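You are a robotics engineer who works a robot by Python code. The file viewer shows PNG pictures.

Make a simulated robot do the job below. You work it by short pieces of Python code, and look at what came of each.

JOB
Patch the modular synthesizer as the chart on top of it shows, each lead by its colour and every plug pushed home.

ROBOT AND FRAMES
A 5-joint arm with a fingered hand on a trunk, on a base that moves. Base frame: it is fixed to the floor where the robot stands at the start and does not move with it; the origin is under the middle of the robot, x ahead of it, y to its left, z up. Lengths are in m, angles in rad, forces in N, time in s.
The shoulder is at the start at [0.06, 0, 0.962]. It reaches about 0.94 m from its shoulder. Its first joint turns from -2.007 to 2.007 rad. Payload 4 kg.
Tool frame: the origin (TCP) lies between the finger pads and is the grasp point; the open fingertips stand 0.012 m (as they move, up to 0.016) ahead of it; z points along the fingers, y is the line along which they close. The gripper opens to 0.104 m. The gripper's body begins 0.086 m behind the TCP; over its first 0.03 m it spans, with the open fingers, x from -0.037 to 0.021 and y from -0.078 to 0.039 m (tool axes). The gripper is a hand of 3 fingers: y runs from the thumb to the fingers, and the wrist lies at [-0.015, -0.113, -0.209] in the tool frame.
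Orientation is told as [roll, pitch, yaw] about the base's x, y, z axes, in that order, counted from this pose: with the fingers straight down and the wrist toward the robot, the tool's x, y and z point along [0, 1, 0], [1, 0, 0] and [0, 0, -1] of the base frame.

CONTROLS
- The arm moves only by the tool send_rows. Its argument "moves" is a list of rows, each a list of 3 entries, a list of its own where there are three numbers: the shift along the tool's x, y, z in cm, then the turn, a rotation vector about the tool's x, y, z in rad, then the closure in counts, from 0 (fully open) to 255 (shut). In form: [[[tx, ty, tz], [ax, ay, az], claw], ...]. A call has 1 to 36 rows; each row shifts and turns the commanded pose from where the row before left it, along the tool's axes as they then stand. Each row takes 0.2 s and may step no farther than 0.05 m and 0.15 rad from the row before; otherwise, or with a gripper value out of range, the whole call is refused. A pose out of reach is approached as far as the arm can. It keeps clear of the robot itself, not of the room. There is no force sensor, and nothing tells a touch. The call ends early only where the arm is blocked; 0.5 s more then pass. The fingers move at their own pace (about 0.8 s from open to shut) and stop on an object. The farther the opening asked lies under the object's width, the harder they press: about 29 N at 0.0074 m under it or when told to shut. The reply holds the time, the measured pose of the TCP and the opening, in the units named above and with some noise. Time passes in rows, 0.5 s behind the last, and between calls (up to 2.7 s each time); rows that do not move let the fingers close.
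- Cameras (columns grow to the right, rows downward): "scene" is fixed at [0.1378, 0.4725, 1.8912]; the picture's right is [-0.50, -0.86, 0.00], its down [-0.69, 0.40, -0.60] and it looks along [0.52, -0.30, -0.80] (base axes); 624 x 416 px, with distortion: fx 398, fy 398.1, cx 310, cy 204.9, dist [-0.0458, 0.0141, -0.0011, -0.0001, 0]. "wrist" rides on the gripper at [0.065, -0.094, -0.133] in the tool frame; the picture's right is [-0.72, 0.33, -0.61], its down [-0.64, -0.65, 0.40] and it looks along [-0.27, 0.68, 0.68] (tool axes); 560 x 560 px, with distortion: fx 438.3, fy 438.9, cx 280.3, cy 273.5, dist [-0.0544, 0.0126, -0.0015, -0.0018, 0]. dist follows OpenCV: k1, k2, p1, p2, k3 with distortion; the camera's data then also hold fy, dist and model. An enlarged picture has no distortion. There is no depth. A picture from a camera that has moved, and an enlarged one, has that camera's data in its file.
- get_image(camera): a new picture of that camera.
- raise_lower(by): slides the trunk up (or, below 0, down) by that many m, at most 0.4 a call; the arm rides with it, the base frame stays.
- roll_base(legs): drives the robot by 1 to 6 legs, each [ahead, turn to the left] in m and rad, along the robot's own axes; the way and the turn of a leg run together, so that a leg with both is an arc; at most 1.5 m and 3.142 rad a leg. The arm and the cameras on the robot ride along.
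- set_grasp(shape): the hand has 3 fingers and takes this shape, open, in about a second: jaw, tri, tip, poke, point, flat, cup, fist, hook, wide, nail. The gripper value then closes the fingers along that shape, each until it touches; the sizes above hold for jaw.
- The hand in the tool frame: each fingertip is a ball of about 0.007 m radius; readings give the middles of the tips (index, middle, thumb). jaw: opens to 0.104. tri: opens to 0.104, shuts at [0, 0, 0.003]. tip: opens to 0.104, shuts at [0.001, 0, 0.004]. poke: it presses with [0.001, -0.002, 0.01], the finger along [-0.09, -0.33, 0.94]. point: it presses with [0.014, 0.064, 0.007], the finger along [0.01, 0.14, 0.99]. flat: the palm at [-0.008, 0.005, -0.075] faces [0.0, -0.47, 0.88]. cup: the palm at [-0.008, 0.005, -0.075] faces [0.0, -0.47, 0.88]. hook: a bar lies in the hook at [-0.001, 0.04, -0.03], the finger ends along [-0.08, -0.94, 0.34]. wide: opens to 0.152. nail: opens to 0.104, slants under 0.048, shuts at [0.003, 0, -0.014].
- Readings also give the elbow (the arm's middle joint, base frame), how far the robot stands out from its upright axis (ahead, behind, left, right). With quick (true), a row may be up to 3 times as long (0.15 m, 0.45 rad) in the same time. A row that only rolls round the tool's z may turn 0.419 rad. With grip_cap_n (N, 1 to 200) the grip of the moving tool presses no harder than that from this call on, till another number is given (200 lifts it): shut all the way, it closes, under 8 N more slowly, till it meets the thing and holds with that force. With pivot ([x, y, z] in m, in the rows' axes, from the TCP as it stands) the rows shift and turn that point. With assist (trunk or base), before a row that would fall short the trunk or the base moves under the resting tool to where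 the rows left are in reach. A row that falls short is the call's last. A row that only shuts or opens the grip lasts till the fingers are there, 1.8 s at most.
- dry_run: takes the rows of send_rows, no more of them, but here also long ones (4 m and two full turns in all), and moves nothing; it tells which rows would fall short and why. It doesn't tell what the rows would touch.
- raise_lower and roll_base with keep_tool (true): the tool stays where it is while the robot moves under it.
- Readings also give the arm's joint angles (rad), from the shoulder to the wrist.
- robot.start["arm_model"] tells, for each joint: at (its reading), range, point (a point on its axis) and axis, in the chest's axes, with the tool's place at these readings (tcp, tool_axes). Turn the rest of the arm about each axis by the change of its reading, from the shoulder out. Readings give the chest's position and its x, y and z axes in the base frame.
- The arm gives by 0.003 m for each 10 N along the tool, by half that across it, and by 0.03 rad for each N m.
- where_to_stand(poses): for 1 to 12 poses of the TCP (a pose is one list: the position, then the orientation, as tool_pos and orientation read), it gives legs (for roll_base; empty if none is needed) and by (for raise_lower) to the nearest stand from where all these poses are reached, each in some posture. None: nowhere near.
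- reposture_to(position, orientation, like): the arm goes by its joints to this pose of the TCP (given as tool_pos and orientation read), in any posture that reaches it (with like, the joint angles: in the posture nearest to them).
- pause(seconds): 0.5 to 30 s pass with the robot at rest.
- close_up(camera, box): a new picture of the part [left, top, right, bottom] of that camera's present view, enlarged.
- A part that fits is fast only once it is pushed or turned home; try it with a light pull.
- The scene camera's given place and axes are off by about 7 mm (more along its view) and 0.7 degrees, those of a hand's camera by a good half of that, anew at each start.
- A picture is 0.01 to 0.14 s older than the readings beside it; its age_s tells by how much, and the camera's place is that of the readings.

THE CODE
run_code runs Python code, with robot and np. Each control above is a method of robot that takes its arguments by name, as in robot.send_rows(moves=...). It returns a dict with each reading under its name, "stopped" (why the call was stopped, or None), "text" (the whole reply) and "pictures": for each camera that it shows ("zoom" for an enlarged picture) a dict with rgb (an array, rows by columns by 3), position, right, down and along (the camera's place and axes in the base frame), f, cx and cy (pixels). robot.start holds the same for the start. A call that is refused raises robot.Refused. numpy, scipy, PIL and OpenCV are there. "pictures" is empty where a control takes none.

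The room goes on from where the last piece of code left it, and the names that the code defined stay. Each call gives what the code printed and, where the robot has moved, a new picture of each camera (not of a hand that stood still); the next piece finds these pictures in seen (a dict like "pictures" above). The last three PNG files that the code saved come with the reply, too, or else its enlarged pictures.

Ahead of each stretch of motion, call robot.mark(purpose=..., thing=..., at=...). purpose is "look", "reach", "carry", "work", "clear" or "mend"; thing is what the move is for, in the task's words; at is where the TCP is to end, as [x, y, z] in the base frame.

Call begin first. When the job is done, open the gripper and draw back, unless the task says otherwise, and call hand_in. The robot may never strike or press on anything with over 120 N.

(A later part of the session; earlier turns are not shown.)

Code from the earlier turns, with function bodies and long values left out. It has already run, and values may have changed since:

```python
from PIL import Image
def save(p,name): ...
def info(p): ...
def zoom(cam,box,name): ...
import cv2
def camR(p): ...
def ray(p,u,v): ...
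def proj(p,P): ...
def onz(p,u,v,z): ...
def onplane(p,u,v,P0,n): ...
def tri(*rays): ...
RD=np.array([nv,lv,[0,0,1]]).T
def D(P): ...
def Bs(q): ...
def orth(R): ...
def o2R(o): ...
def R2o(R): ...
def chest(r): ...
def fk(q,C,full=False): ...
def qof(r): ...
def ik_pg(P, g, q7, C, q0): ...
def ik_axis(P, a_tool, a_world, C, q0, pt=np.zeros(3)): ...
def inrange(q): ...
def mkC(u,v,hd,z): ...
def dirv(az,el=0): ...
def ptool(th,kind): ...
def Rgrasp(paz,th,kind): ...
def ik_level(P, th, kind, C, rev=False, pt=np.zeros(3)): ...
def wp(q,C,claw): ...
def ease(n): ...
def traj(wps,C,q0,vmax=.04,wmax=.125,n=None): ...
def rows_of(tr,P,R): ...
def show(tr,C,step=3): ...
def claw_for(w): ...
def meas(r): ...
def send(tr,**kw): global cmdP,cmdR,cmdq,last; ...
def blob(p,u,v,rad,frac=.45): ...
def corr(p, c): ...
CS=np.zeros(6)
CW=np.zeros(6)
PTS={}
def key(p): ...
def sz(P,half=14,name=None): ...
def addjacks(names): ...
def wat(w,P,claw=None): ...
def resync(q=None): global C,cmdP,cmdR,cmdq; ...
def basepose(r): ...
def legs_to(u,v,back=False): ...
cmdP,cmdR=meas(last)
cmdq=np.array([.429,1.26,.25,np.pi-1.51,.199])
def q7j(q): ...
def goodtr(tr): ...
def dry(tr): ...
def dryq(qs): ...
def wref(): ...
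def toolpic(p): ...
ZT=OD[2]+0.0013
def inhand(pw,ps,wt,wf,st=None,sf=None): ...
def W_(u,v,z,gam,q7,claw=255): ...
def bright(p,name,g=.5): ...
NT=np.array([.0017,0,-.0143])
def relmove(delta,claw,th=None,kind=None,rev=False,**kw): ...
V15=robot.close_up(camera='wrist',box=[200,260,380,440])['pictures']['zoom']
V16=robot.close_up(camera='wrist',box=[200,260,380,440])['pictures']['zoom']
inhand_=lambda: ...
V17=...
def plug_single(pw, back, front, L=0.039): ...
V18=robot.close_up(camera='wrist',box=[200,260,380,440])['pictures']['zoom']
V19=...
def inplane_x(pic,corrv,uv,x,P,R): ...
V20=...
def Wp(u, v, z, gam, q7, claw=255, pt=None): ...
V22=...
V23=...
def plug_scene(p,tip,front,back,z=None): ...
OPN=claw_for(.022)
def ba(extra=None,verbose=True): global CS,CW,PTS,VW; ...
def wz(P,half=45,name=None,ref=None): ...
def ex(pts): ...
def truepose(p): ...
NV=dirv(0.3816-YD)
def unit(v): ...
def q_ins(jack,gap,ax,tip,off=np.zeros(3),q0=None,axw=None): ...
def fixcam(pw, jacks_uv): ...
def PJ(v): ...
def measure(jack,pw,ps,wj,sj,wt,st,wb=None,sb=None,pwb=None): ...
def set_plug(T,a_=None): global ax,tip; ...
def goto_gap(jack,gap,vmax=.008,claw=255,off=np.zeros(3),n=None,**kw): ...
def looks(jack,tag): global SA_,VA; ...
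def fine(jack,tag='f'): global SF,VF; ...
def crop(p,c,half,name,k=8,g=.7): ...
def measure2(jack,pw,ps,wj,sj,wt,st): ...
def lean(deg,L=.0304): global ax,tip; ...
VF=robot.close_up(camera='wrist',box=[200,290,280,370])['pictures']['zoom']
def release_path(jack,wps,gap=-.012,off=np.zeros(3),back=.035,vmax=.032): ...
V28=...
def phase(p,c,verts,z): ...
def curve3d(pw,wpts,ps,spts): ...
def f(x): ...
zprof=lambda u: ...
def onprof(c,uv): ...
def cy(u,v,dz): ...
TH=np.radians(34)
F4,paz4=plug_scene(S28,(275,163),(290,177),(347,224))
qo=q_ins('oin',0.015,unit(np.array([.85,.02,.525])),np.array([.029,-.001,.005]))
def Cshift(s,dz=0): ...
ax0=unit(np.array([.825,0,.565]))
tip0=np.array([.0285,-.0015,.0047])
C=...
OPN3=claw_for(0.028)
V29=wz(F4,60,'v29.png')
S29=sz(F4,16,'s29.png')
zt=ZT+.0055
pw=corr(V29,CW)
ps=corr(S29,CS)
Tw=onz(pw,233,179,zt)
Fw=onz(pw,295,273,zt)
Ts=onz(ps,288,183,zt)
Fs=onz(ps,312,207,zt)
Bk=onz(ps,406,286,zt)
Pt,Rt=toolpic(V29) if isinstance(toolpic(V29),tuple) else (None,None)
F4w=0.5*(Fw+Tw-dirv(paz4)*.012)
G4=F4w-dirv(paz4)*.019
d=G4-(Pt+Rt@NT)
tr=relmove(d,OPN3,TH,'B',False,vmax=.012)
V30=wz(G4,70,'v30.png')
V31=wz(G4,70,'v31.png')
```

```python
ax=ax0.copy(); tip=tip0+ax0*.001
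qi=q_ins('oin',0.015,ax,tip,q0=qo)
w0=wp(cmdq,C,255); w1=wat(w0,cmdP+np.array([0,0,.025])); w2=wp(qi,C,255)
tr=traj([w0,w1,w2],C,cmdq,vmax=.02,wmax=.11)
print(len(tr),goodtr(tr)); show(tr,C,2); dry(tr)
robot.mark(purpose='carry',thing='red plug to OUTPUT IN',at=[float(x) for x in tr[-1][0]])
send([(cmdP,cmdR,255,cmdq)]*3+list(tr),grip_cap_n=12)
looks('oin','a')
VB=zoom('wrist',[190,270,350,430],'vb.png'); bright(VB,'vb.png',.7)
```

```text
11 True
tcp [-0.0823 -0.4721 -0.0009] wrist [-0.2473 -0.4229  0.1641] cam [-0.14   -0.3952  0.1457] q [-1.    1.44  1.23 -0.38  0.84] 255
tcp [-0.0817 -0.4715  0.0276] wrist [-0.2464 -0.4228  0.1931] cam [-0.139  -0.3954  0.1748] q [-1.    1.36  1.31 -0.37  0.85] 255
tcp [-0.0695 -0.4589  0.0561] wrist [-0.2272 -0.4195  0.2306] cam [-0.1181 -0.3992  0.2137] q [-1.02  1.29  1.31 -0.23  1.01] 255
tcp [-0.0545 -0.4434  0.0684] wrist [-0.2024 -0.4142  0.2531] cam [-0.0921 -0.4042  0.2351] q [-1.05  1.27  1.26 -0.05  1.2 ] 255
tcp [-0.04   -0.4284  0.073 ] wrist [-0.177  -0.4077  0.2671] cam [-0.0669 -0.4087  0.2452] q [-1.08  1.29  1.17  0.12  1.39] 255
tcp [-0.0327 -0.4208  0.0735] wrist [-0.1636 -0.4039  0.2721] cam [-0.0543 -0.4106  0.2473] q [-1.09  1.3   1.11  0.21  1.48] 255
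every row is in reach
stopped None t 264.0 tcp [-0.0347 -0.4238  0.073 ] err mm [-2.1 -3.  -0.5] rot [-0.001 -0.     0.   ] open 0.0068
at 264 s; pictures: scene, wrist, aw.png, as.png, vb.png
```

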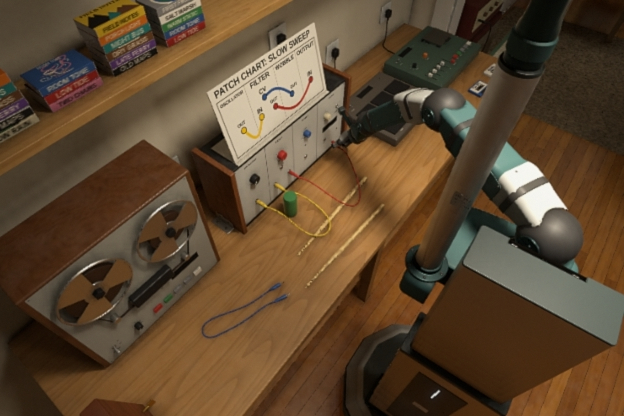

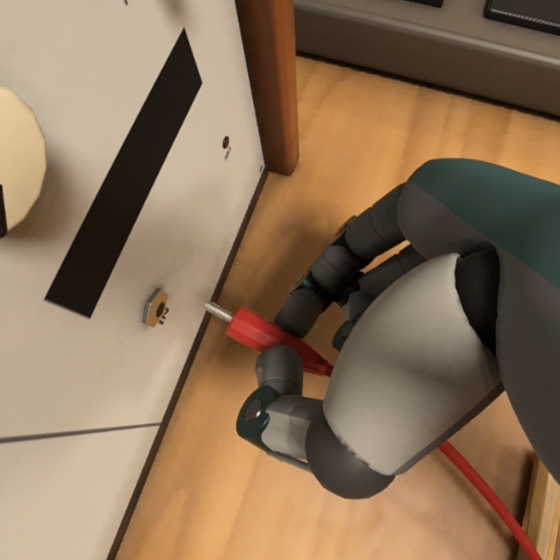

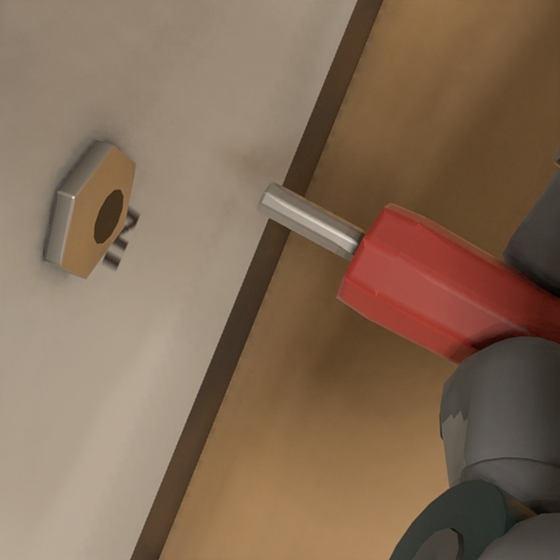

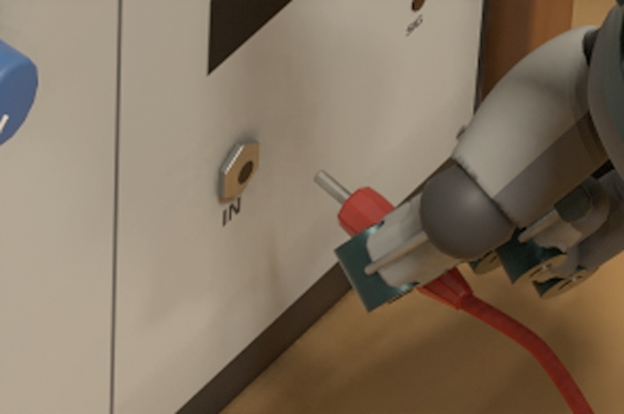

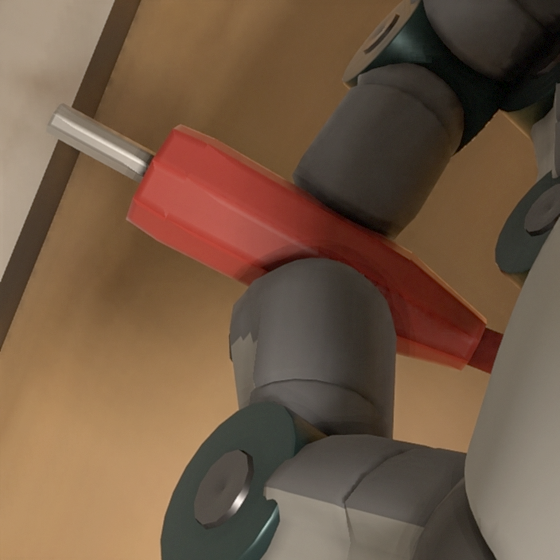

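```python
T,a_=measure('oin',VA,SA_,(109,216),(246,173),(267,197),(320,177),(478,343),(466,300),VB)
```

```text
hole px [108.1 216.3] [245.2 171.8] shifts mm [-0.7 -0.3 -0.3] [ 0. -0.  0.]
tip - hole (in,left,up) mm [-16.76  -7.32   2.76] miss [0.0001, 0.0001]
len 0.0502 [0.0004, 0.0004] axis (in,left,up) [ 0.9837 -0.1475  0.1026] in tool [0.9033 0.0779 0.4218] theta 25.0
tip in tool [0.0318 0.0021 0.0029] pinch along -0.0334 off [ 0.0019 -0.0013 -0.0039]
at 264 s; pictures: none, as the robot has not moved
```

```python
set_plug(T,a_)
for g in (0.0025,-0.006,-0.012):
    q=q_ins('oin',g,ax,tip); o=fk(q,C); P,R=o[0],o[1]
    print(g,np.round(q,2),'cam',PJ(P+R@np.array([.065,-.094,-.133])-PTS['oin']))
robot.mark(purpose='carry',thing='red plug to OUTPUT IN',at=[float(x) for x in fk(q_ins('oin',0.0025,ax,tip),C)[0]])
goto_gap('oin',0.0025,vmax=.006)
fine('oin')
```

```text
0.0025 [-1.1   1.37  0.91  0.42  1.33] cam [-0.0356  0.0217  0.1631]
-0.006 [-1.11  1.4   0.84  0.46  1.33] cam [-0.0271  0.0213  0.1631]
-0.012 [-1.11  1.43  0.79  0.49  1.34] cam [-0.0211  0.021   0.1632]
stopped None t 265.3 tcp [-0.0219 -0.4201  0.0731] err mm [-0.6 -2.5 -0.2] rot [-0.002  0.004 -0.002] open 0.0068
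[[0.0048, 0.0092, -0.0139], [-0.0087, -0.0016, -0.057], [0.0023, -0.0128, -0.0161]]
hole pred [199.1343 234.6972] [294.9465 198.4693]
at 265 s; pictures: scene, wrist, fw.png, fs.png
```

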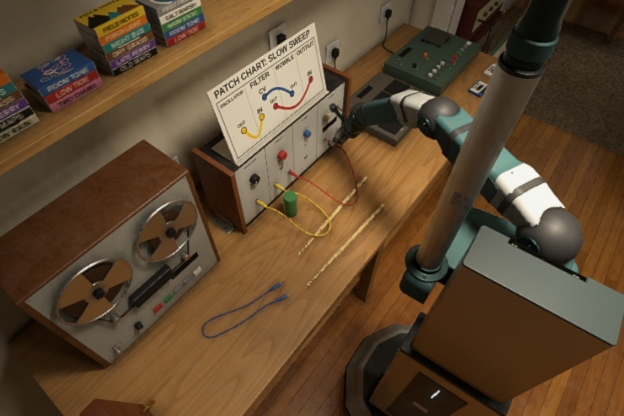

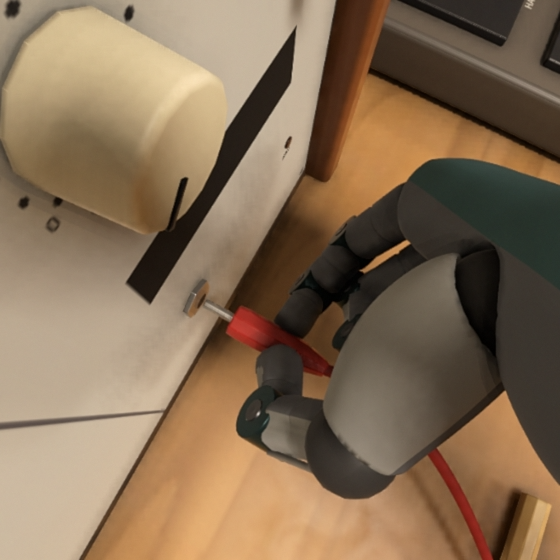

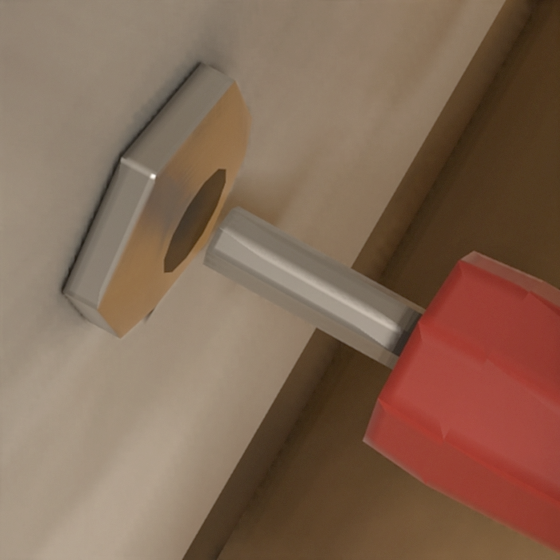

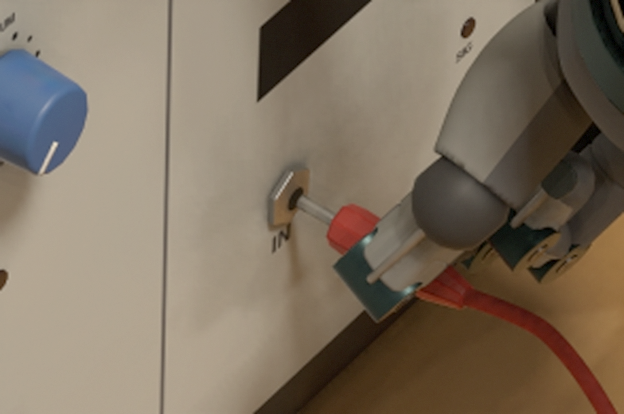

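```python
m=crop(SF,(302,204),25,'c1.png',k=12)
```

```text
crop origin 277 179 k 12
at 265 s; pictures: c1.png
```

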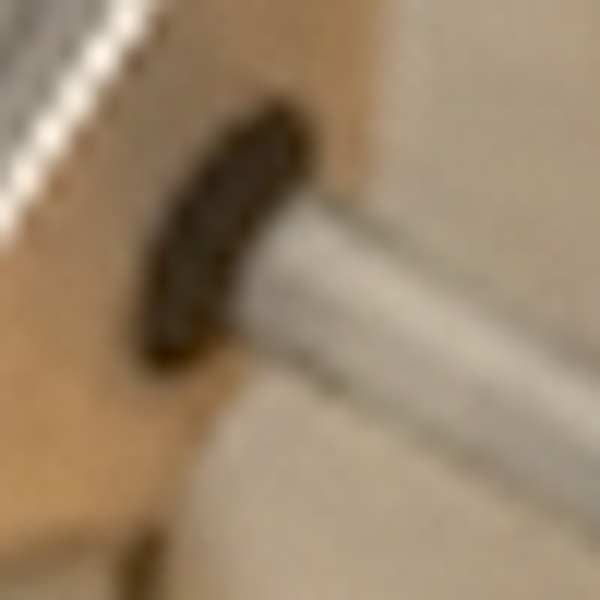

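```python
T=measure2('oin',VF,SF,(196,221),m(226,238),(221,237),m(277,264))
e=PJ(T-PTS['oin']); print(e)
if abs(e[1])<.002 and abs(e[2])<.002:
    set_plug(T)
    qa=q_ins('oin',0.0008,ax,tip); qb=q_ins('oin',-0.006,ax,tip,q0=qa)
    tra=traj([wp(cmdq,C,255),wp(qa,C,255)],C,cmdq,n=1)
    trb=traj([wp(qa,C,255),wp(qb,C,255)],C,qa,n=3)
    robot.mark(purpose='work',thing='red plug into OUTPUT IN',at=[float(x) for x in fk(q_ins('oin',-0.012,ax,tip),C)[0]])
    send(list(tra)+list(trb))
    fine('oin')
```

```text
tip - hole (in,left,up) mm [-1.57  0.21  0.34] miss [0.0001, 0.0001]
[-0.0016  0.0002  0.0003]
stopped None t 266.4 tcp [-0.0149 -0.4204  0.0734] err mm [-1.2 -2.6  0.4] rot [-0.003  0.004 -0.003] open 0.0068
hole pred [198.2074 234.8617] [294.9465 198.4693]
at 266 s; pictures: scene, wrist, fw.png, fs.png
```

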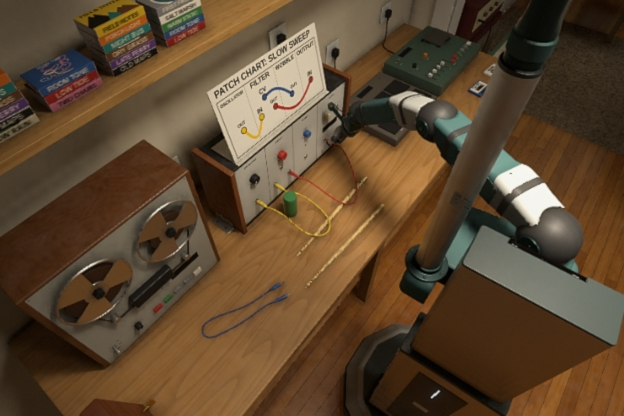

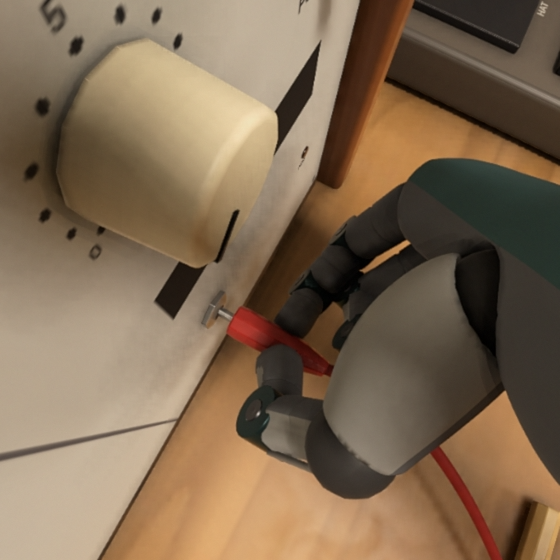

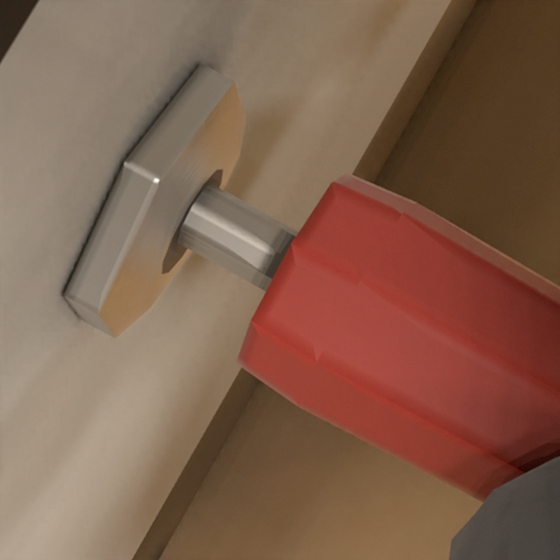

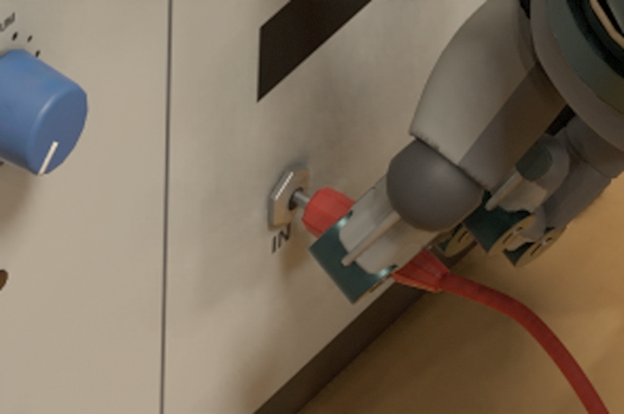

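```python
lean(5)
for g in (-0.012,-0.017):
    q=q_ins('oin',g,ax,tip); o=fk(q,C); P,R=o[0],o[1]
    print(g,np.round(q,2),'cam',PJ(P+R@np.array([.065,-.094,-.133])-PTS['oin']))
OFF=np.zeros(3)
goto_gap('oin',-0.017,vmax=.004,n=5)
VH=zoom('wrist',[195,280,275,360],'vh.png'); bright(VH,'vh.png',.7)
SH=sz(PTS['oin']-NV*.01,14,'sh.png')
```

```text
theta 30.077955985470734
-0.012 [-1.11  1.39  0.91  0.33  1.38] cam [-0.0337  0.023   0.1619]
-0.017 [-1.11  1.4   0.88  0.35  1.38] cam [-0.0287  0.0227  0.1619]
stopped None t 268.0 tcp [-0.0065 -0.4203  0.0738] err mm [-5.  -2.6  0.7] rot [-0.004  0.     0.005] open 0.0059
[[0.0038, 0.0076, -0.0143], [-0.0086, -0.0016, -0.0581], [0.0016, -0.0129, -0.0164]]
at 268 s; pictures: scene, wrist, vh.png, sh.png
```

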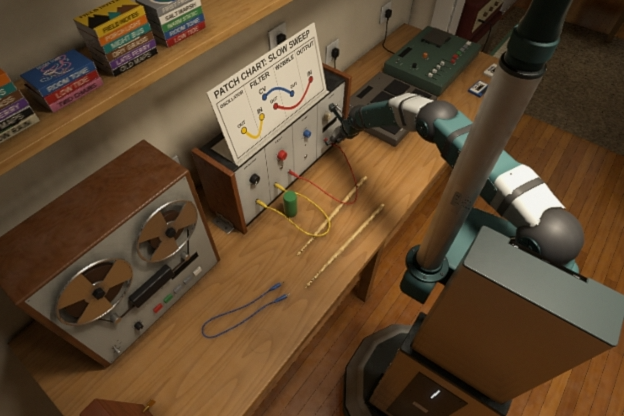

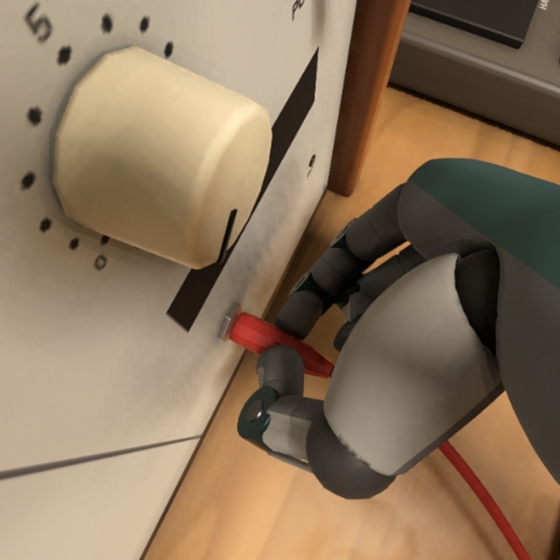

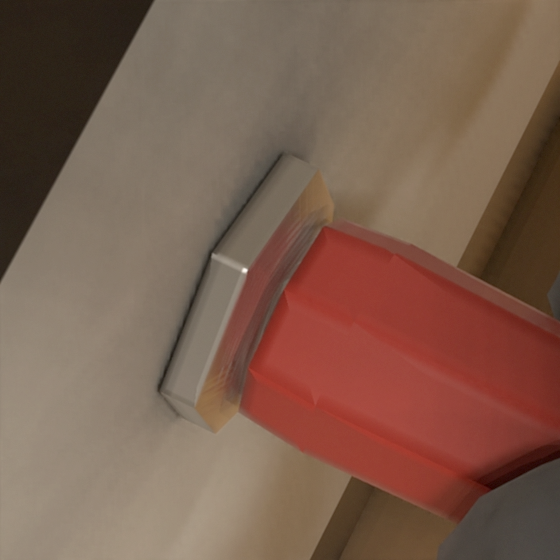

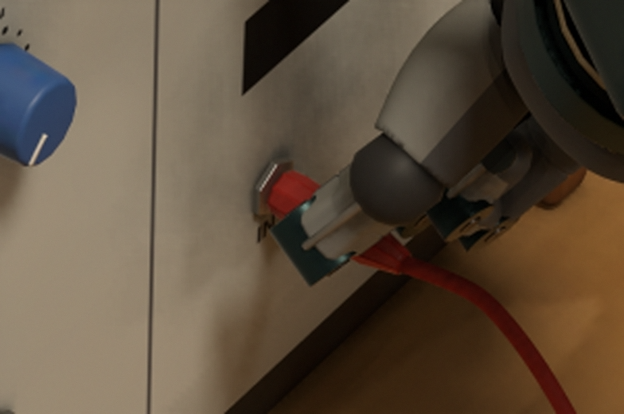

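```python
robot.mark(purpose='work',thing='light pull on red plug in OUTPUT IN',at=[float(x) for x in fk(q_ins('oin',-0.0102,ax,tip),C)[0]])
goto_gap('oin',-0.0102,vmax=.004)
VH2=zoom('wrist',[195,280,275,360],'vh.png'); bright(VH2,'vh.png',.7)
S32=zoom('scene',[230,130,410,300],'s32.png')
S33=zoom('scene',[190,265,310,345],'s33.png')
```

```text
stopped None t 268.8 tcp [-0.0086 -0.4207  0.0734] err mm [-0.3 -2.9  0.3] rot [-0.002  0.     0.002] open 0.0053
[[0.0034, 0.0077, -0.0124], [-0.0095, -0.002, -0.0594], [0.0034, -0.0127, -0.0161]]
at 269 s; pictures: scene, wrist, vh.png, s32.png, s33.png
```

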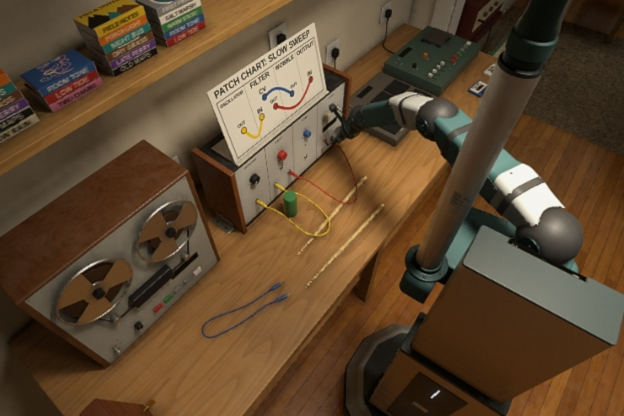

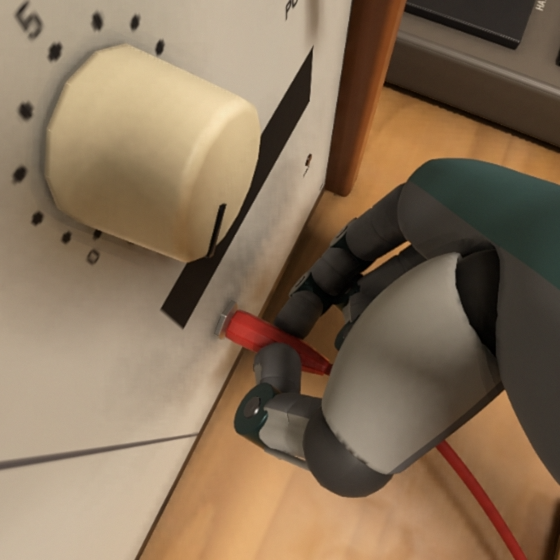

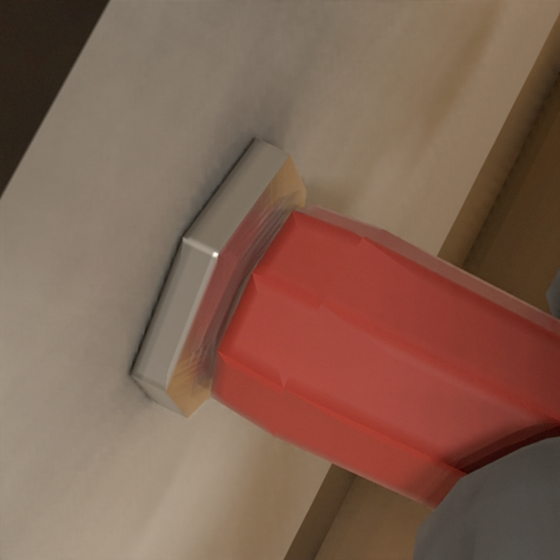

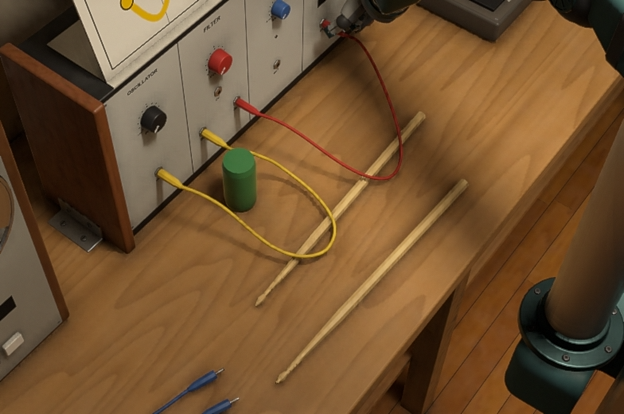

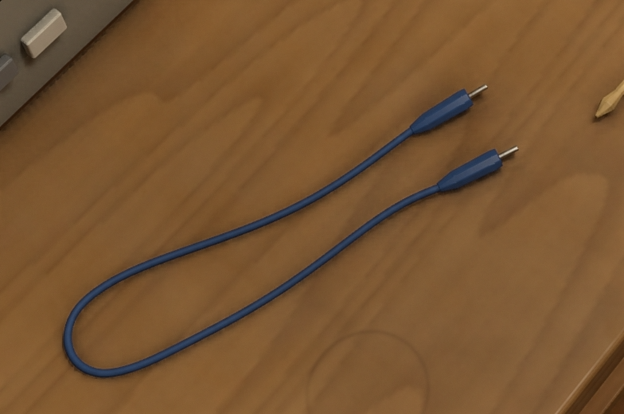

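```python
am=robot.start['arm_model']
for j in am['joints'] if isinstance(am,dict) and 'joints' in am else am: print(j)
Fo,po=plug_scene(S33,(517,149),(498,159),(438,187))
Fi,pi_=plug_scene(S33,(486,87),(467,98),(411,131))
Go=Fo-dirv(po)*.019; Go[2]=ZT+.0053
print('desk z',Bs([0,0,0]))
for s in (.25,.30,.345):
    C2=Cshift(s)
    print('shift',s,'chest',D(C2[0]).round(3))
    for th in (-8,10,20,26,33):
        q,pz,e=ik_level(Go,np.radians(th),'A',C2,False,pt=NT)
        print('  ',th,np.round(q,2),round(np.degrees(pz),1),round(e,4),inrange(q))
```

```text
at
range
point
axis
slides
tcp
tool_axes
tip [-0.2602  0.0868  0.0068] front [-0.2557  0.0983  0.0068] back [-0.2405  0.1326  0.0068] az -113.2 len 0.0498
tip [-0.2206  0.0688  0.0068] front [-0.2166  0.0811  0.0068] back [-0.2054  0.117   0.0068] az -107.5 len 0.0505
desk z [0.8706 0.2852 0.8   ]
shift 0.25 chest [-0.735  0.144  0.458]
   -8 [-1.52  1.18  1.96 -0.66  0.23] -99.3 0.0 True
   10 [-1.55  1.17  1.96 -0.65 -0.29] -74.3 0.0 True
   20 [-1.57  1.19  1.97 -0.74 -0.54] -61.9 0.0 True
   26 [-1.58  1.2   1.99 -0.82 -0.68] -55.6 0.0 True
   33 [-1.58  1.23  2.   -0.93 -0.82] -49.4 0.0 True
shift 0.3 chest [-0.739  0.194  0.458]
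   -8 [-1.42  1.18  1.96 -0.66  0.23] -105.2 0.0 True
   10 [-1.45  1.17  1.95 -0.64 -0.29] -80.2 0.0 True
   20 [-1.46  1.19  1.96 -0.73 -0.54] -67.8 0.0 True
   26 [-1.47  1.2   1.98 -0.81 -0.68] -61.5 0.0 True
   33 [-1.48  1.23  1.99 -0.92 -0.82] -55.3 0.0 True
shift 0.345 chest [-0.741  0.238  0.458]
   -8 [-1.33  1.19  1.93 -0.64  0.23] -110.4 0.0 True
   10 [-1.36  1.18  1.93 -0.63 -0.29] -85.4 0.0 True
   20 [-1.37  1.19  1.94 -0.71 -0.54] -73.0 0.0 True
   26 [-1.38  1.21  1.96 -0.79 -0.68] -66.7 0.0 True
   33 [-1.39  1.23  1.97 -0.9  -0.82] -60.5 0.0 True
at 269 s; pictures: none, as the robot has not moved
```

```python
print(np.array(am['range']))
C2=Cshift(.345)
for kind in 'AB':
  for rev in (False,True):
    for th in (0,33):
        q,pz,e=ik_level(Go,np.radians(th),kind,C2,rev,pt=NT)
        o=fk(q,C2); R=o[1]
        print(kind,rev,th,np.round(q,2),round(np.degrees(pz),1),round(e,4),inrange(q),'axis in tool',(R.T@dirv(pz)).round(2),'wrist',D(o[0]+R@np.array([-.015,-.113,-.209])).round(3))
```

```text
[[-1.9548  1.9548]
 [-0.3142  2.7053]
 [ 0.      0.    ]
 [ 0.0349  2.5656]
 [ 0.      0.    ]
 [-2.0071  2.0071]
 [-3.002   3.002 ]]
A False 0 [-1.34  1.18  1.92 -0.6   0.  ] -99.3 0.0 True axis in tool [-1.  0.  0.] wrist [-0.362  0.118  0.201]
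A False 33 [-1.39  1.23  1.97 -0.9  -0.82] -60.5 0.0 True axis in tool [-0.84 -0.    0.54] wrist [-0.392  0.14   0.179]
A True 0 [-1.41  1.52  0.89  1.38  3.14] 84.7 0.0002 False axis in tool [-1.  0.  0.] wrist [-0.134  0.122  0.201]
A True 33 [-1.36  1.83  0.29  1.85  2.32] 117.6 0.0 True axis in tool [-0.84 -0.    0.54] wrist [-0.105  0.087  0.179]
B False 0 [-1.34  1.18  1.92 -0.6   0.  ] 80.7 0.0 True axis in tool [ 1. -0. -0.] wrist [-0.362  0.118  0.201]
B False 33 [-1.31  1.29  1.98 -0.96  0.82] 43.2 0.0 True axis in tool [0.84 0.   0.54] wrist [-0.413  0.116  0.161]
B True 0 [-1.41  1.52  0.89  1.38  3.14] 264.7 0.0002 False axis in tool [ 1. -0. -0.] wrist [-0.134  0.122  0.201]
B True 33 [-1.44  1.88  0.21  1.83 -2.33] 231.0 0.0144 True axis in tool [ 0.86 -0.    0.51] wrist [-0.102  0.138  0.173]
at 269 s; pictures: none, as the robot has not moved
```

```python
for k,v in list(globals().items()):
    if isinstance(v,dict) and 'rgb' in v and k[0] in 'VW':
        print(k,np.asarray(v['rgb']).shape,D(np.array(v['position'])).round(3),round(v['f']))
import os,glob
print(sorted(glob.glob('*.png'),key=os.path.getmtime)[-60:])
Sx=zoom('scene',[80,200,260,380],'sx.png')
```

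```text
W (560, 560, 3) [-0.643  0.381  0.536] 438
V1full (560, 560, 3) [-0.208 -0.144  0.301] 438
V3 (560, 560, 3) [-0.354 -0.346  0.206] 2019
V3b (560, 560, 3) [-0.354 -0.346  0.206] 998
V3full (560, 560, 3) [-0.354 -0.346  0.206] 438
V4full (560, 560, 3) [-0.329 -0.398  0.386] 438
V4 (560, 560, 3) [-0.329 -0.398  0.386] 2516
V4g (560, 560, 3) [-0.329 -0.398  0.386] 2425
V5 (560, 560, 3) [-0.222 -0.687  0.201] 1475
V5b (560, 560, 3) [-0.222 -0.687  0.201] 2716
V6 (560, 560, 3) [-0.221 -0.691  0.157] 1516
V7a (560, 560, 3) [-0.221 -0.692  0.158] 1516
V7 (560, 560, 3) [-0.222 -0.692  0.185] 1516
V8 (560, 560, 3) [-0.222 -0.692  0.185] 1516
V9 (560, 560, 3) [-0.222 -0.692  0.185] 1516
V10 (560, 560, 3) [-0.292 -0.605  0.744] 1516
V11 (560, 560, 3) [-0.292 -0.605  0.744] 1188
V11full (560, 560, 3) [-0.292 -0.605  0.744] 438
V12 (560, 560, 3) [-0.259 -0.65   0.354] 1220
V12full (560, 560, 3) [-0.259 -0.65   0.354] 438
V13 (560, 560, 3) [-0.179 -0.654  0.115] 996
V14 (560, 560, 3) [-0.181 -0.652  0.074] 1348
V15 (560, 560, 3) [-0.18  -0.652  0.075] 1348
V16 (560, 560, 3) [-0.179 -0.653  0.115] 1348
V17 (560, 560, 3) [-0.148 -0.651  0.44 ] 1348
V18 (560, 560, 3) [-0.148 -0.651  0.44 ] 1348
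V19 (560, 560, 3) [-0.284 -0.531  0.682] 1348
V19b (560, 560, 3) [-0.285 -0.531  0.682] 2367
V20 (560, 560, 3) [-0.351 -0.194  0.813] 1348
V21 (560, 560, 3) [-0.35  -0.193  0.813] 2377
V21s (560, 560, 3) [-0.35  -0.193  0.813] 1636
V22 (560, 560, 3) [-0.34  -0.192  0.5  ] 1348
V23 (560, 560, 3) [-0.17  -0.261  0.178] 1348
V24 (560, 560, 3) [-0.17  -0.261  0.178] 1006
V25 (560, 560, 3) [-0.204 -0.198  0.18 ] 1722
WREF (560, 560, 3) [-0.179 -0.053  0.182] 438
V26 (560, 560, 3) [-0.205 -0.193  0.142] 1738
V27 (560, 560, 3) [-0.204 -0.193  0.142] 1738
VA (560, 560, 3) [-0.056 -0.413  0.249] 1519
VB (560, 560, 3) [-0.056 -0.413  0.249] 1520
VF (560, 560, 3) [-0.02  -0.407  0.249] 3057
V30 (560, 560, 3) [-0.141 -0.398  0.142] 1738
V28 (560, 560, 3) [-0.44   0.208  0.734] 1348
Vc (560, 560, 3) [-0.211 -0.097  0.161] 438
Vr (560, 560, 3) [-0.258 -0.121  0.282] 1974
VH (560, 560, 3) [-0.022 -0.407  0.248] 3057
VH2 (560, 560, 3) [-0.026 -0.405  0.248] 3057
V29 (560, 560, 3) [-0.142 -0.398  0.18 ] 2024
V31 (560, 560, 3) [-0.142 -0.398  0.142] 1738
['s14.png', 'v15.png', 's15.png', 'v16.png', 's16.png', 'v17.png', 's17.png', 's17b.png', 'v18.png', 's18.png', 'v19.png', 's19.png', 'v19b.png', 's19b.png', 'v20.png', 'v21.png', 'v21s.png', 's20.png', 's21.png', 'v22.png', 'v23.png', 'v24.png', 'sr.png', 'so.png', 'v28.png', 's22.png', 's23.png', 's21old.png', 'v4g.png', 'cf.png', 'sa.png', 'vc.png', 'gn.png', 'vr.png', 'sz.png', 's25.png', 'v25.png', 'sc.png', 'wr.png', 'v26.png', 's26.png', 'v27.png', 's27.png', 's28.png', 'v29.png', 's29.png', 'v30.png', 's30.png', 'v31.png', 's31.png', 'aw.png', 'as.png', 'vb.png', 'c1.png', 'fw.png', 'fs.png', 'sh.png', 'vh.png', 's32.png', 's33.png']
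at 269 s; pictures: sx.png
```

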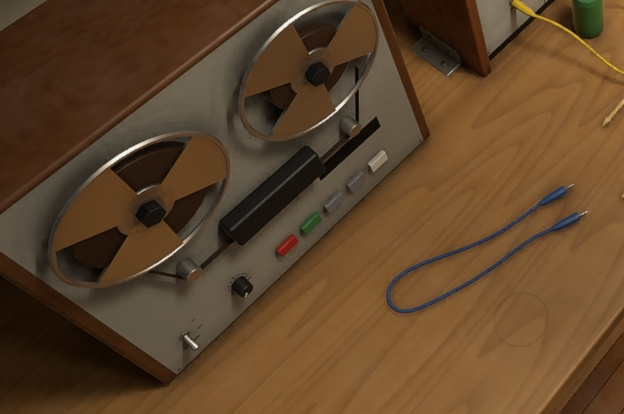

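```python
ps=corr(Sx,CS)
print(D(onz(ps,428,136,ZT)),D(onz(ps,166,383,ZT)))
def mont(pics,name,g=.7):
    ims=[(255*(np.asarray(p['rgb'])/255.)**g).astype(np.uint8) for p in pics]
    ims=[cv2.resize(i,(400,400)) for i in ims]
    while len(ims)%3: ims.append(np.zeros_like(ims[0]))
    Image.fromarray(np.vstack([np.hstack(ims[i:i+3]) for i in range(0,len(ims),3)])).save(name)
mont([V15,V16,V17,V18,V19,V20,V22,V23,V28],'m1.png')
```

```text
[-0.0145  0.1381  0.0013] [-0.0189  0.5541  0.0013]
at 269 s; pictures: m1.png
```

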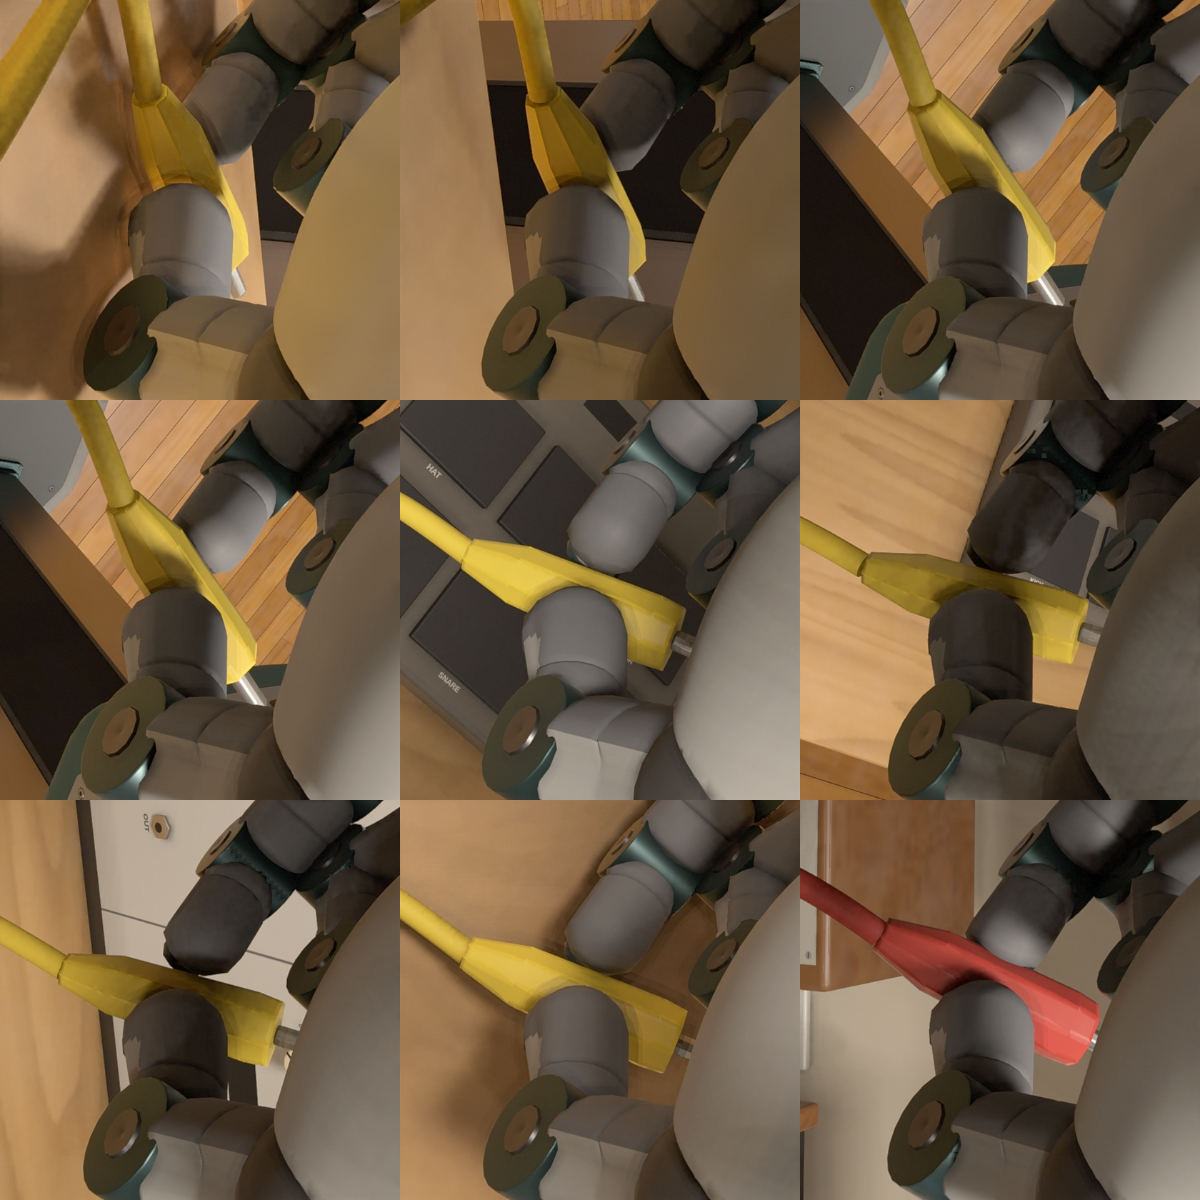

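```python
Gi=Fi-dirv(pi_)*.020; Gi[2]=ZT+.0053
CAM=np.array([.065,-.094,-.133]); WR=np.array([-.015,-.113,-.209])
for s in (.30,.345):
    C2=Cshift(s)
    for th in (-6,-8,-12):
        q,pz,e=ik_level(Gi,np.radians(th),'B',C2,True,pt=NT)
        o=fk(q,C2); P,R=o[0],o[1]
        print(s,th,np.round(q,2),round(np.degrees(pz),1),round(e,4),inrange(q),'wrist',D(P+R@WR).round(3),'cam',D(P+R@CAM).round(3),'y',(RD.T@R[:,1]).round(2))
# reel
def onu(p,x,y,u):
    o,d=ray(p,x,y); o=D(o); d=RD.T@d
    return (o+d*(u-o[0])/d[0]).round(3)
for px in ((318,74),(379,30),(262,138),(330,120),(240,100),(377,160)):
    print(px,onu(ps,*px,-.04))
print(cmdq, fk(cmdq,C)[2:] if len(fk(cmdq,C))>2 else '')
w=wp(cmdq,C,255); print(w)
```

```text
0.3 -6 [-1.46  1.66  0.57  1.57  2.97] 275.5 0.0 True wrist [-0.098  0.107  0.202] cam [-0.11   0.034  0.118] y [-1.  -0.1 -0. ]
0.3 -8 [-1.46  1.67  0.55  1.58  2.91] 277.9 0.0 True wrist [-0.097  0.105  0.202] cam [-0.107  0.035  0.115] y [-0.99 -0.14 -0.  ]
0.3 -12 [-1.45  1.69  0.51  1.62  2.8 ] 282.5 0.0 True wrist [-0.095  0.101  0.201] cam [-0.1    0.036  0.11 ] y [-0.98 -0.22 -0.  ]
0.345 -6 [-1.38  1.74  0.42  1.64  2.97] 270.7 0.0 True wrist [-0.098  0.098  0.202] cam [-0.116  0.026  0.118] y [-1.   -0.01 -0.  ]
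0.345 -8 [-1.37  1.75  0.4   1.66  2.91] 273.1 0.0 True wrist [-0.097  0.096  0.202] cam [-0.112  0.026  0.115] y [-1.   -0.05 -0.  ]
0.345 -12 [-1.37  1.81  0.26  1.74  2.8 ] 277.7 0.0 True wrist [-0.095  0.091  0.201] cam [-0.106  0.027  0.11 ] y [-0.99 -0.13 -0.  ]
(318, 74) [-0.04   0.243  0.306]
(379, 30) [-0.04   0.162  0.298]
(262, 138) [-0.04   0.324  0.282]
(330, 120) [-0.04   0.254  0.227]
(240, 100) [-0.04   0.321  0.353]
(377, 160) [-0.04   0.226  0.091]
[-1.1087  1.3806  0.9283  0.3246  1.3799] 
[  1.0125  -0.1079   0.8731   2.6335   1.3799 255.    ]
at 269 s; pictures: none, as the robot has not moved
```

```python
robot.mark(purpose='work',thing='light pull on red plug in OUTPUT IN',at=[float(x) for x in fk(q_ins('oin',-0.0085,ax,tip),C)[0]])
goto_gap('oin',-0.0085,n=1)
VH2=zoom('wrist',[195,280,275,360],'vh.png'); bright(VH2,'vh.png',.7)
w1=Wp(-.13,-.39,.15,20,1.7,OPN); w2=Wp(-.265,-.24,.17,-10,2.6,OPN)
tr=release_path('oin',[w1,w2],gap=-.012,vmax=.04)
print(len(tr),goodtr(tr)); show(tr,C,1); dry(tr)
```

```text
stopped None t 269.5 tcp [-0.0088 -0.4203  0.0734] err mm [ 1.2 -2.5  0.3] rot [-0.    -0.005  0.003] open 0.0046
[[0.0056, 0.009, -0.013], [-0.0087, -0.0031, -0.0585], [0.0032, -0.0119, -0.0145]]
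16 True
tcp [-0.0065 -0.4178  0.0731] wrist [-0.1331 -0.406   0.2748] cam [-0.0245 -0.4023  0.2468] q [-1.11  1.39  0.91  0.33  1.38] 255
tcp [-0.0065 -0.4178  0.0731] wrist [-0.1331 -0.406   0.2748] cam [-0.0245 -0.4023  0.2468] q [-1.11  1.39  0.91  0.33  1.38] 196
tcp [-0.01   -0.4229  0.0797] wrist [-0.1366 -0.4101  0.2814] cam [-0.0279 -0.4073  0.2535] q [-1.1   1.36  0.94  0.33  1.38] 196
tcp [-0.0206 -0.4328  0.0954] wrist [-0.1469 -0.4178  0.2971] cam [-0.0382 -0.4169  0.2691] q [-1.08  1.3   1.02  0.31  1.38] 196
tcp [-0.0429 -0.4246  0.1136] wrist [-0.167  -0.41    0.3168] cam [-0.0585 -0.4121  0.2878] q [-1.08  1.19  1.19  0.27  1.42] 196
tcp [-0.0744 -0.4094  0.1265] wrist [-0.192  -0.3969  0.3336] cam [-0.0848 -0.4062  0.3015] q [-1.09  1.09  1.37  0.25  1.51] 198
tcp [-0.106  -0.3931  0.1354] wrist [-0.2154 -0.383   0.3471] cam [-0.1107 -0.4006  0.3105] q [-1.09  1.    1.51  0.25  1.63] 200
tcp [-0.1338 -0.3769  0.1408] wrist [-0.2338 -0.3694  0.3572] cam [-0.1329 -0.3949  0.3153] q [-1.1   0.93  1.62  0.26  1.75] 201
tcp [-0.16   -0.3592  0.1451] wrist [-0.2493 -0.3547  0.3662] cam [-0.1533 -0.3874  0.318 ] q [-1.12  0.87  1.71  0.29  1.86] 201
tcp [-0.185  -0.3398  0.1489] wrist [-0.2622 -0.3384  0.3745] cam [-0.1724 -0.3776  0.3196] q [-1.14  0.82  1.79  0.33  1.99] 201
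tcp [-0.2082 -0.3187  0.1521] wrist [-0.2714 -0.3203  0.382 ] cam [-0.1894 -0.3654  0.3201] q [-1.17  0.78  1.86  0.39  2.12] 201
tcp [-0.2286 -0.2959  0.1547] wrist [-0.2758 -0.3003  0.3884] cam [-0.2029 -0.3505  0.3193] q [-1.2   0.74  1.9   0.45  2.25] 201
tcp [-0.2444 -0.2733  0.1564] wrist [-0.2743 -0.2795  0.393 ] cam [-0.2114 -0.3339  0.3176] q [-1.25  0.73  1.92  0.53  2.38] 201
tcp [-0.254  -0.2539  0.1573] wrist [-0.2681 -0.2605  0.3953] cam [-0.2142 -0.3183  0.3155] q [-1.29  0.72  1.91  0.61  2.49] 201
tcp [-0.2584 -0.2406  0.1576] wrist [-0.2609 -0.2468  0.396 ] cam [-0.2137 -0.3067  0.3137] q [-1.32  0.73  1.9   0.67  2.57] 201
tcp [-0.2597 -0.2349  0.1576] wrist [-0.2571 -0.2407  0.396 ] cam [-0.2128 -0.3016  0.3129] q [-1.34  0.73  1.89  0.69  2.6 ] 201
every row is in reach
at 269 s; pictures: scene, wrist, vh.png
```

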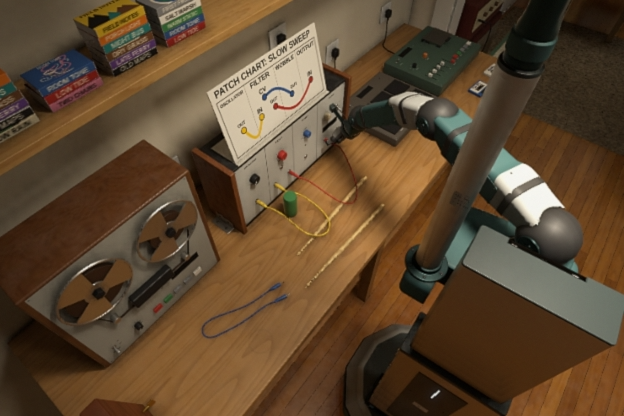

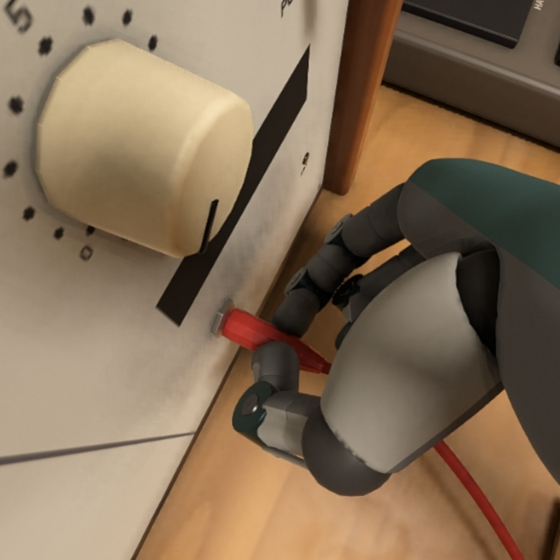

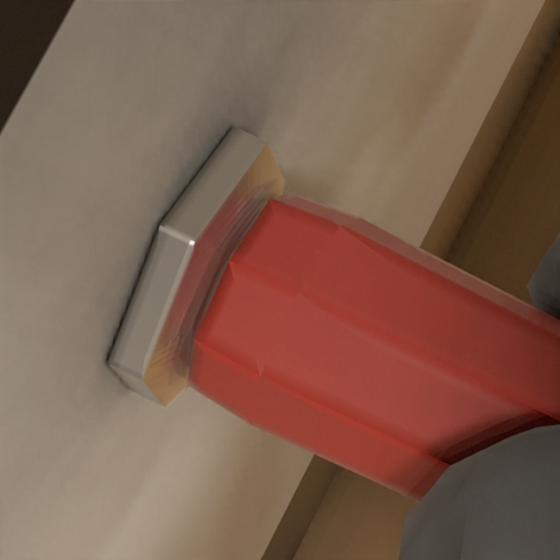

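```python
robot.mark(purpose='clear',thing='red plug in OUTPUT IN',at=[float(x) for x in tr[3][0]])
send(tr[:2])
robot.mark(purpose='reach',thing='blue lead',at=[float(x) for x in Gi+np.array([0,0,.03])])
send(tr[2:])
qk=cmdq.copy()
last=robot.roll_base(legs=[[-0.30,-0.06]])
print(last['stopped'],basepose(last))
resync(qk)
print(D(C[0]),cmdq)
```

```text
stopped None t 270.8 tcp [-0.0071 -0.4205  0.0729] err mm [-0.7 -2.7 -0.2] rot [-0.002 -0.     0.001] open 0.0251
stopped None t 274.3 tcp [-0.2594 -0.2371  0.157 ] err mm [ 0.3 -2.2 -0.6] rot [-0.     0.001  0.001] open 0.0224
None (np.float64(-0.7307814941480197), np.float64(0.19269062271922796), np.float64(-1.5660400389023328))
[-0.7307  0.1926  0.4595] [-1.3391  0.7344  1.887   0.6947  2.6   ]
at 276 s; pictures: scene, wrist
```

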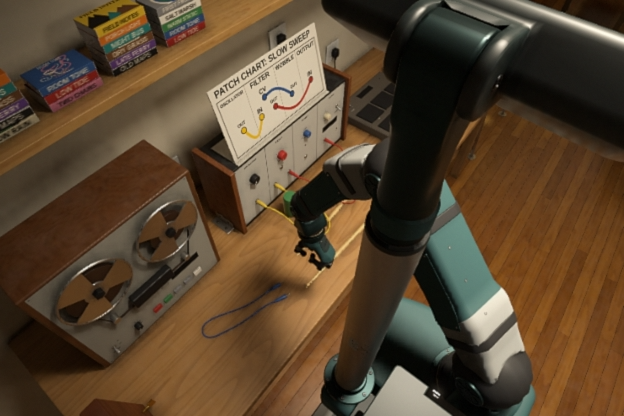

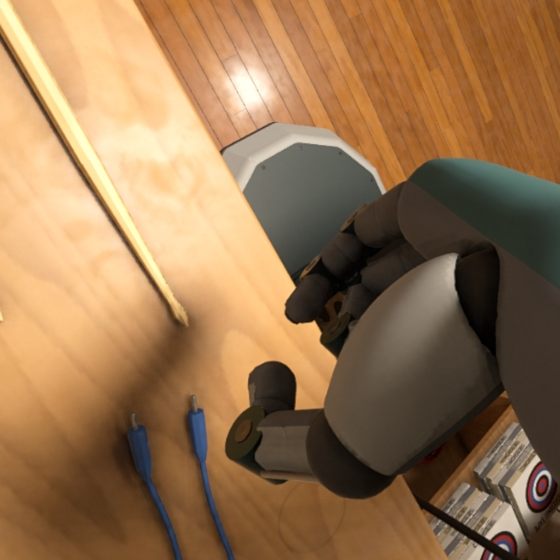

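```python
V34=zoom('wrist',[110,385,230,505],'v34.png'); bright(V34,'v34.png',.8)
```

```text
at 276 s; pictures: v34.png
```

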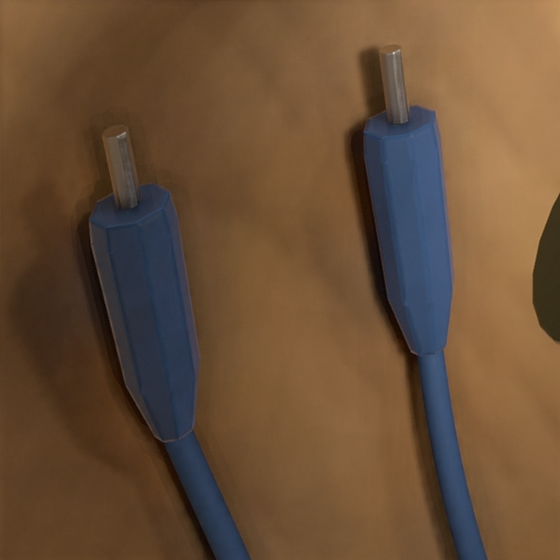

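```python
pw=corr(V34,CW); zt=ZT+.0055
Tw=onz(pw,115,132,zt); Fw=onz(pw,129,205,zt); Bw=onz(pw,176,432,zt)
print(D(Tw),D(Fw),D(Bw),np.degrees(np.arctan2(*(D(Tw)-D(Bw))[[1,0]])),'scene',D(Fi))
print(D(onz(pw,399,119,zt)),'scene',D(Fo))
Gi=Fw-dirv(pi_)*.020; Gi[2]=ZT+.0053
THB=np.radians(-7)
qg,pz,e=ik_level(Gi,THB,'B',C,True,pt=NT); print(qg,np.degrees(pz),e)
qh,pz,e=ik_level(Gi+np.array([0,0,.03]),THB,'B',C,True,pt=NT); print(qh,e)
w0=wp(cmdq,C,OPN); wh=wp(qh,C,OPN)
wm=wp(ik_level(Gi+np.array([0,0,.065])-NV*.008,THB,'B',C,True,pt=NT)[0],C,OPN)
tr=traj([w0,wh],C,cmdq,vmax=.035,wmax=.11)
print(len(tr),goodtr(tr)); show(tr,C,1); dry(tr)
```

```text
[-0.2207  0.0716  0.0068] [-0.2165  0.0822  0.0068] [-0.2035  0.1158  0.0068] -111.29602401958593 scene [-0.2166  0.0811  0.0068]
[-0.2548  0.098   0.0068] scene [-0.2557  0.0983  0.0068]
[-1.5245  1.6437  0.6117  1.5415  2.9411] 276.90157279552574 3.8338440017899576e-10
[-1.5245  1.5341  0.7454  1.5175  2.9411] 3.1896360056514795e-10
7 True
tcp [-0.2755  0.0403  0.1489] wrist [-0.265   0.0335  0.387 ] cam [-0.228  -0.0301  0.3023] q [-1.35  0.78  1.83  0.74  2.62] 201
tcp [-0.2648  0.0509  0.128 ] wrist [-0.2367  0.0434  0.3647] cam [-0.2074 -0.0208  0.2774] q [-1.38  0.88  1.72  0.83  2.68] 201
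tcp [-0.252   0.0636  0.1031] wrist [-0.2029  0.0565  0.3363] cam [-0.1831 -0.0088  0.2471] q [-1.42  1.    1.55  0.96  2.74] 201
tcp [-0.2393  0.0764  0.0781] wrist [-0.1694  0.071   0.3061] cam [-0.1593  0.0042  0.2165] q [-1.45  1.14  1.37  1.1   2.8 ] 201
tcp [-0.2265  0.0891  0.0532] wrist [-0.1364  0.0869  0.274 ] cam [-0.1358  0.0179  0.1854] q [-1.49  1.29  1.14  1.26  2.86] 201
tcp [-0.2159  0.0997  0.0324] wrist [-0.1094  0.1009  0.2458] cam [-0.1167  0.03    0.1591] q [-1.51  1.44  0.9   1.42  2.92] 201
tcp [-0.2109  0.1046  0.0226] wrist [-0.097   0.1078  0.2321] cam [-0.1079  0.0358  0.1467] q [-1.52  1.53  0.75  1.52  2.94] 201
every row is in reach
at 276 s; pictures: scene, wrist
```

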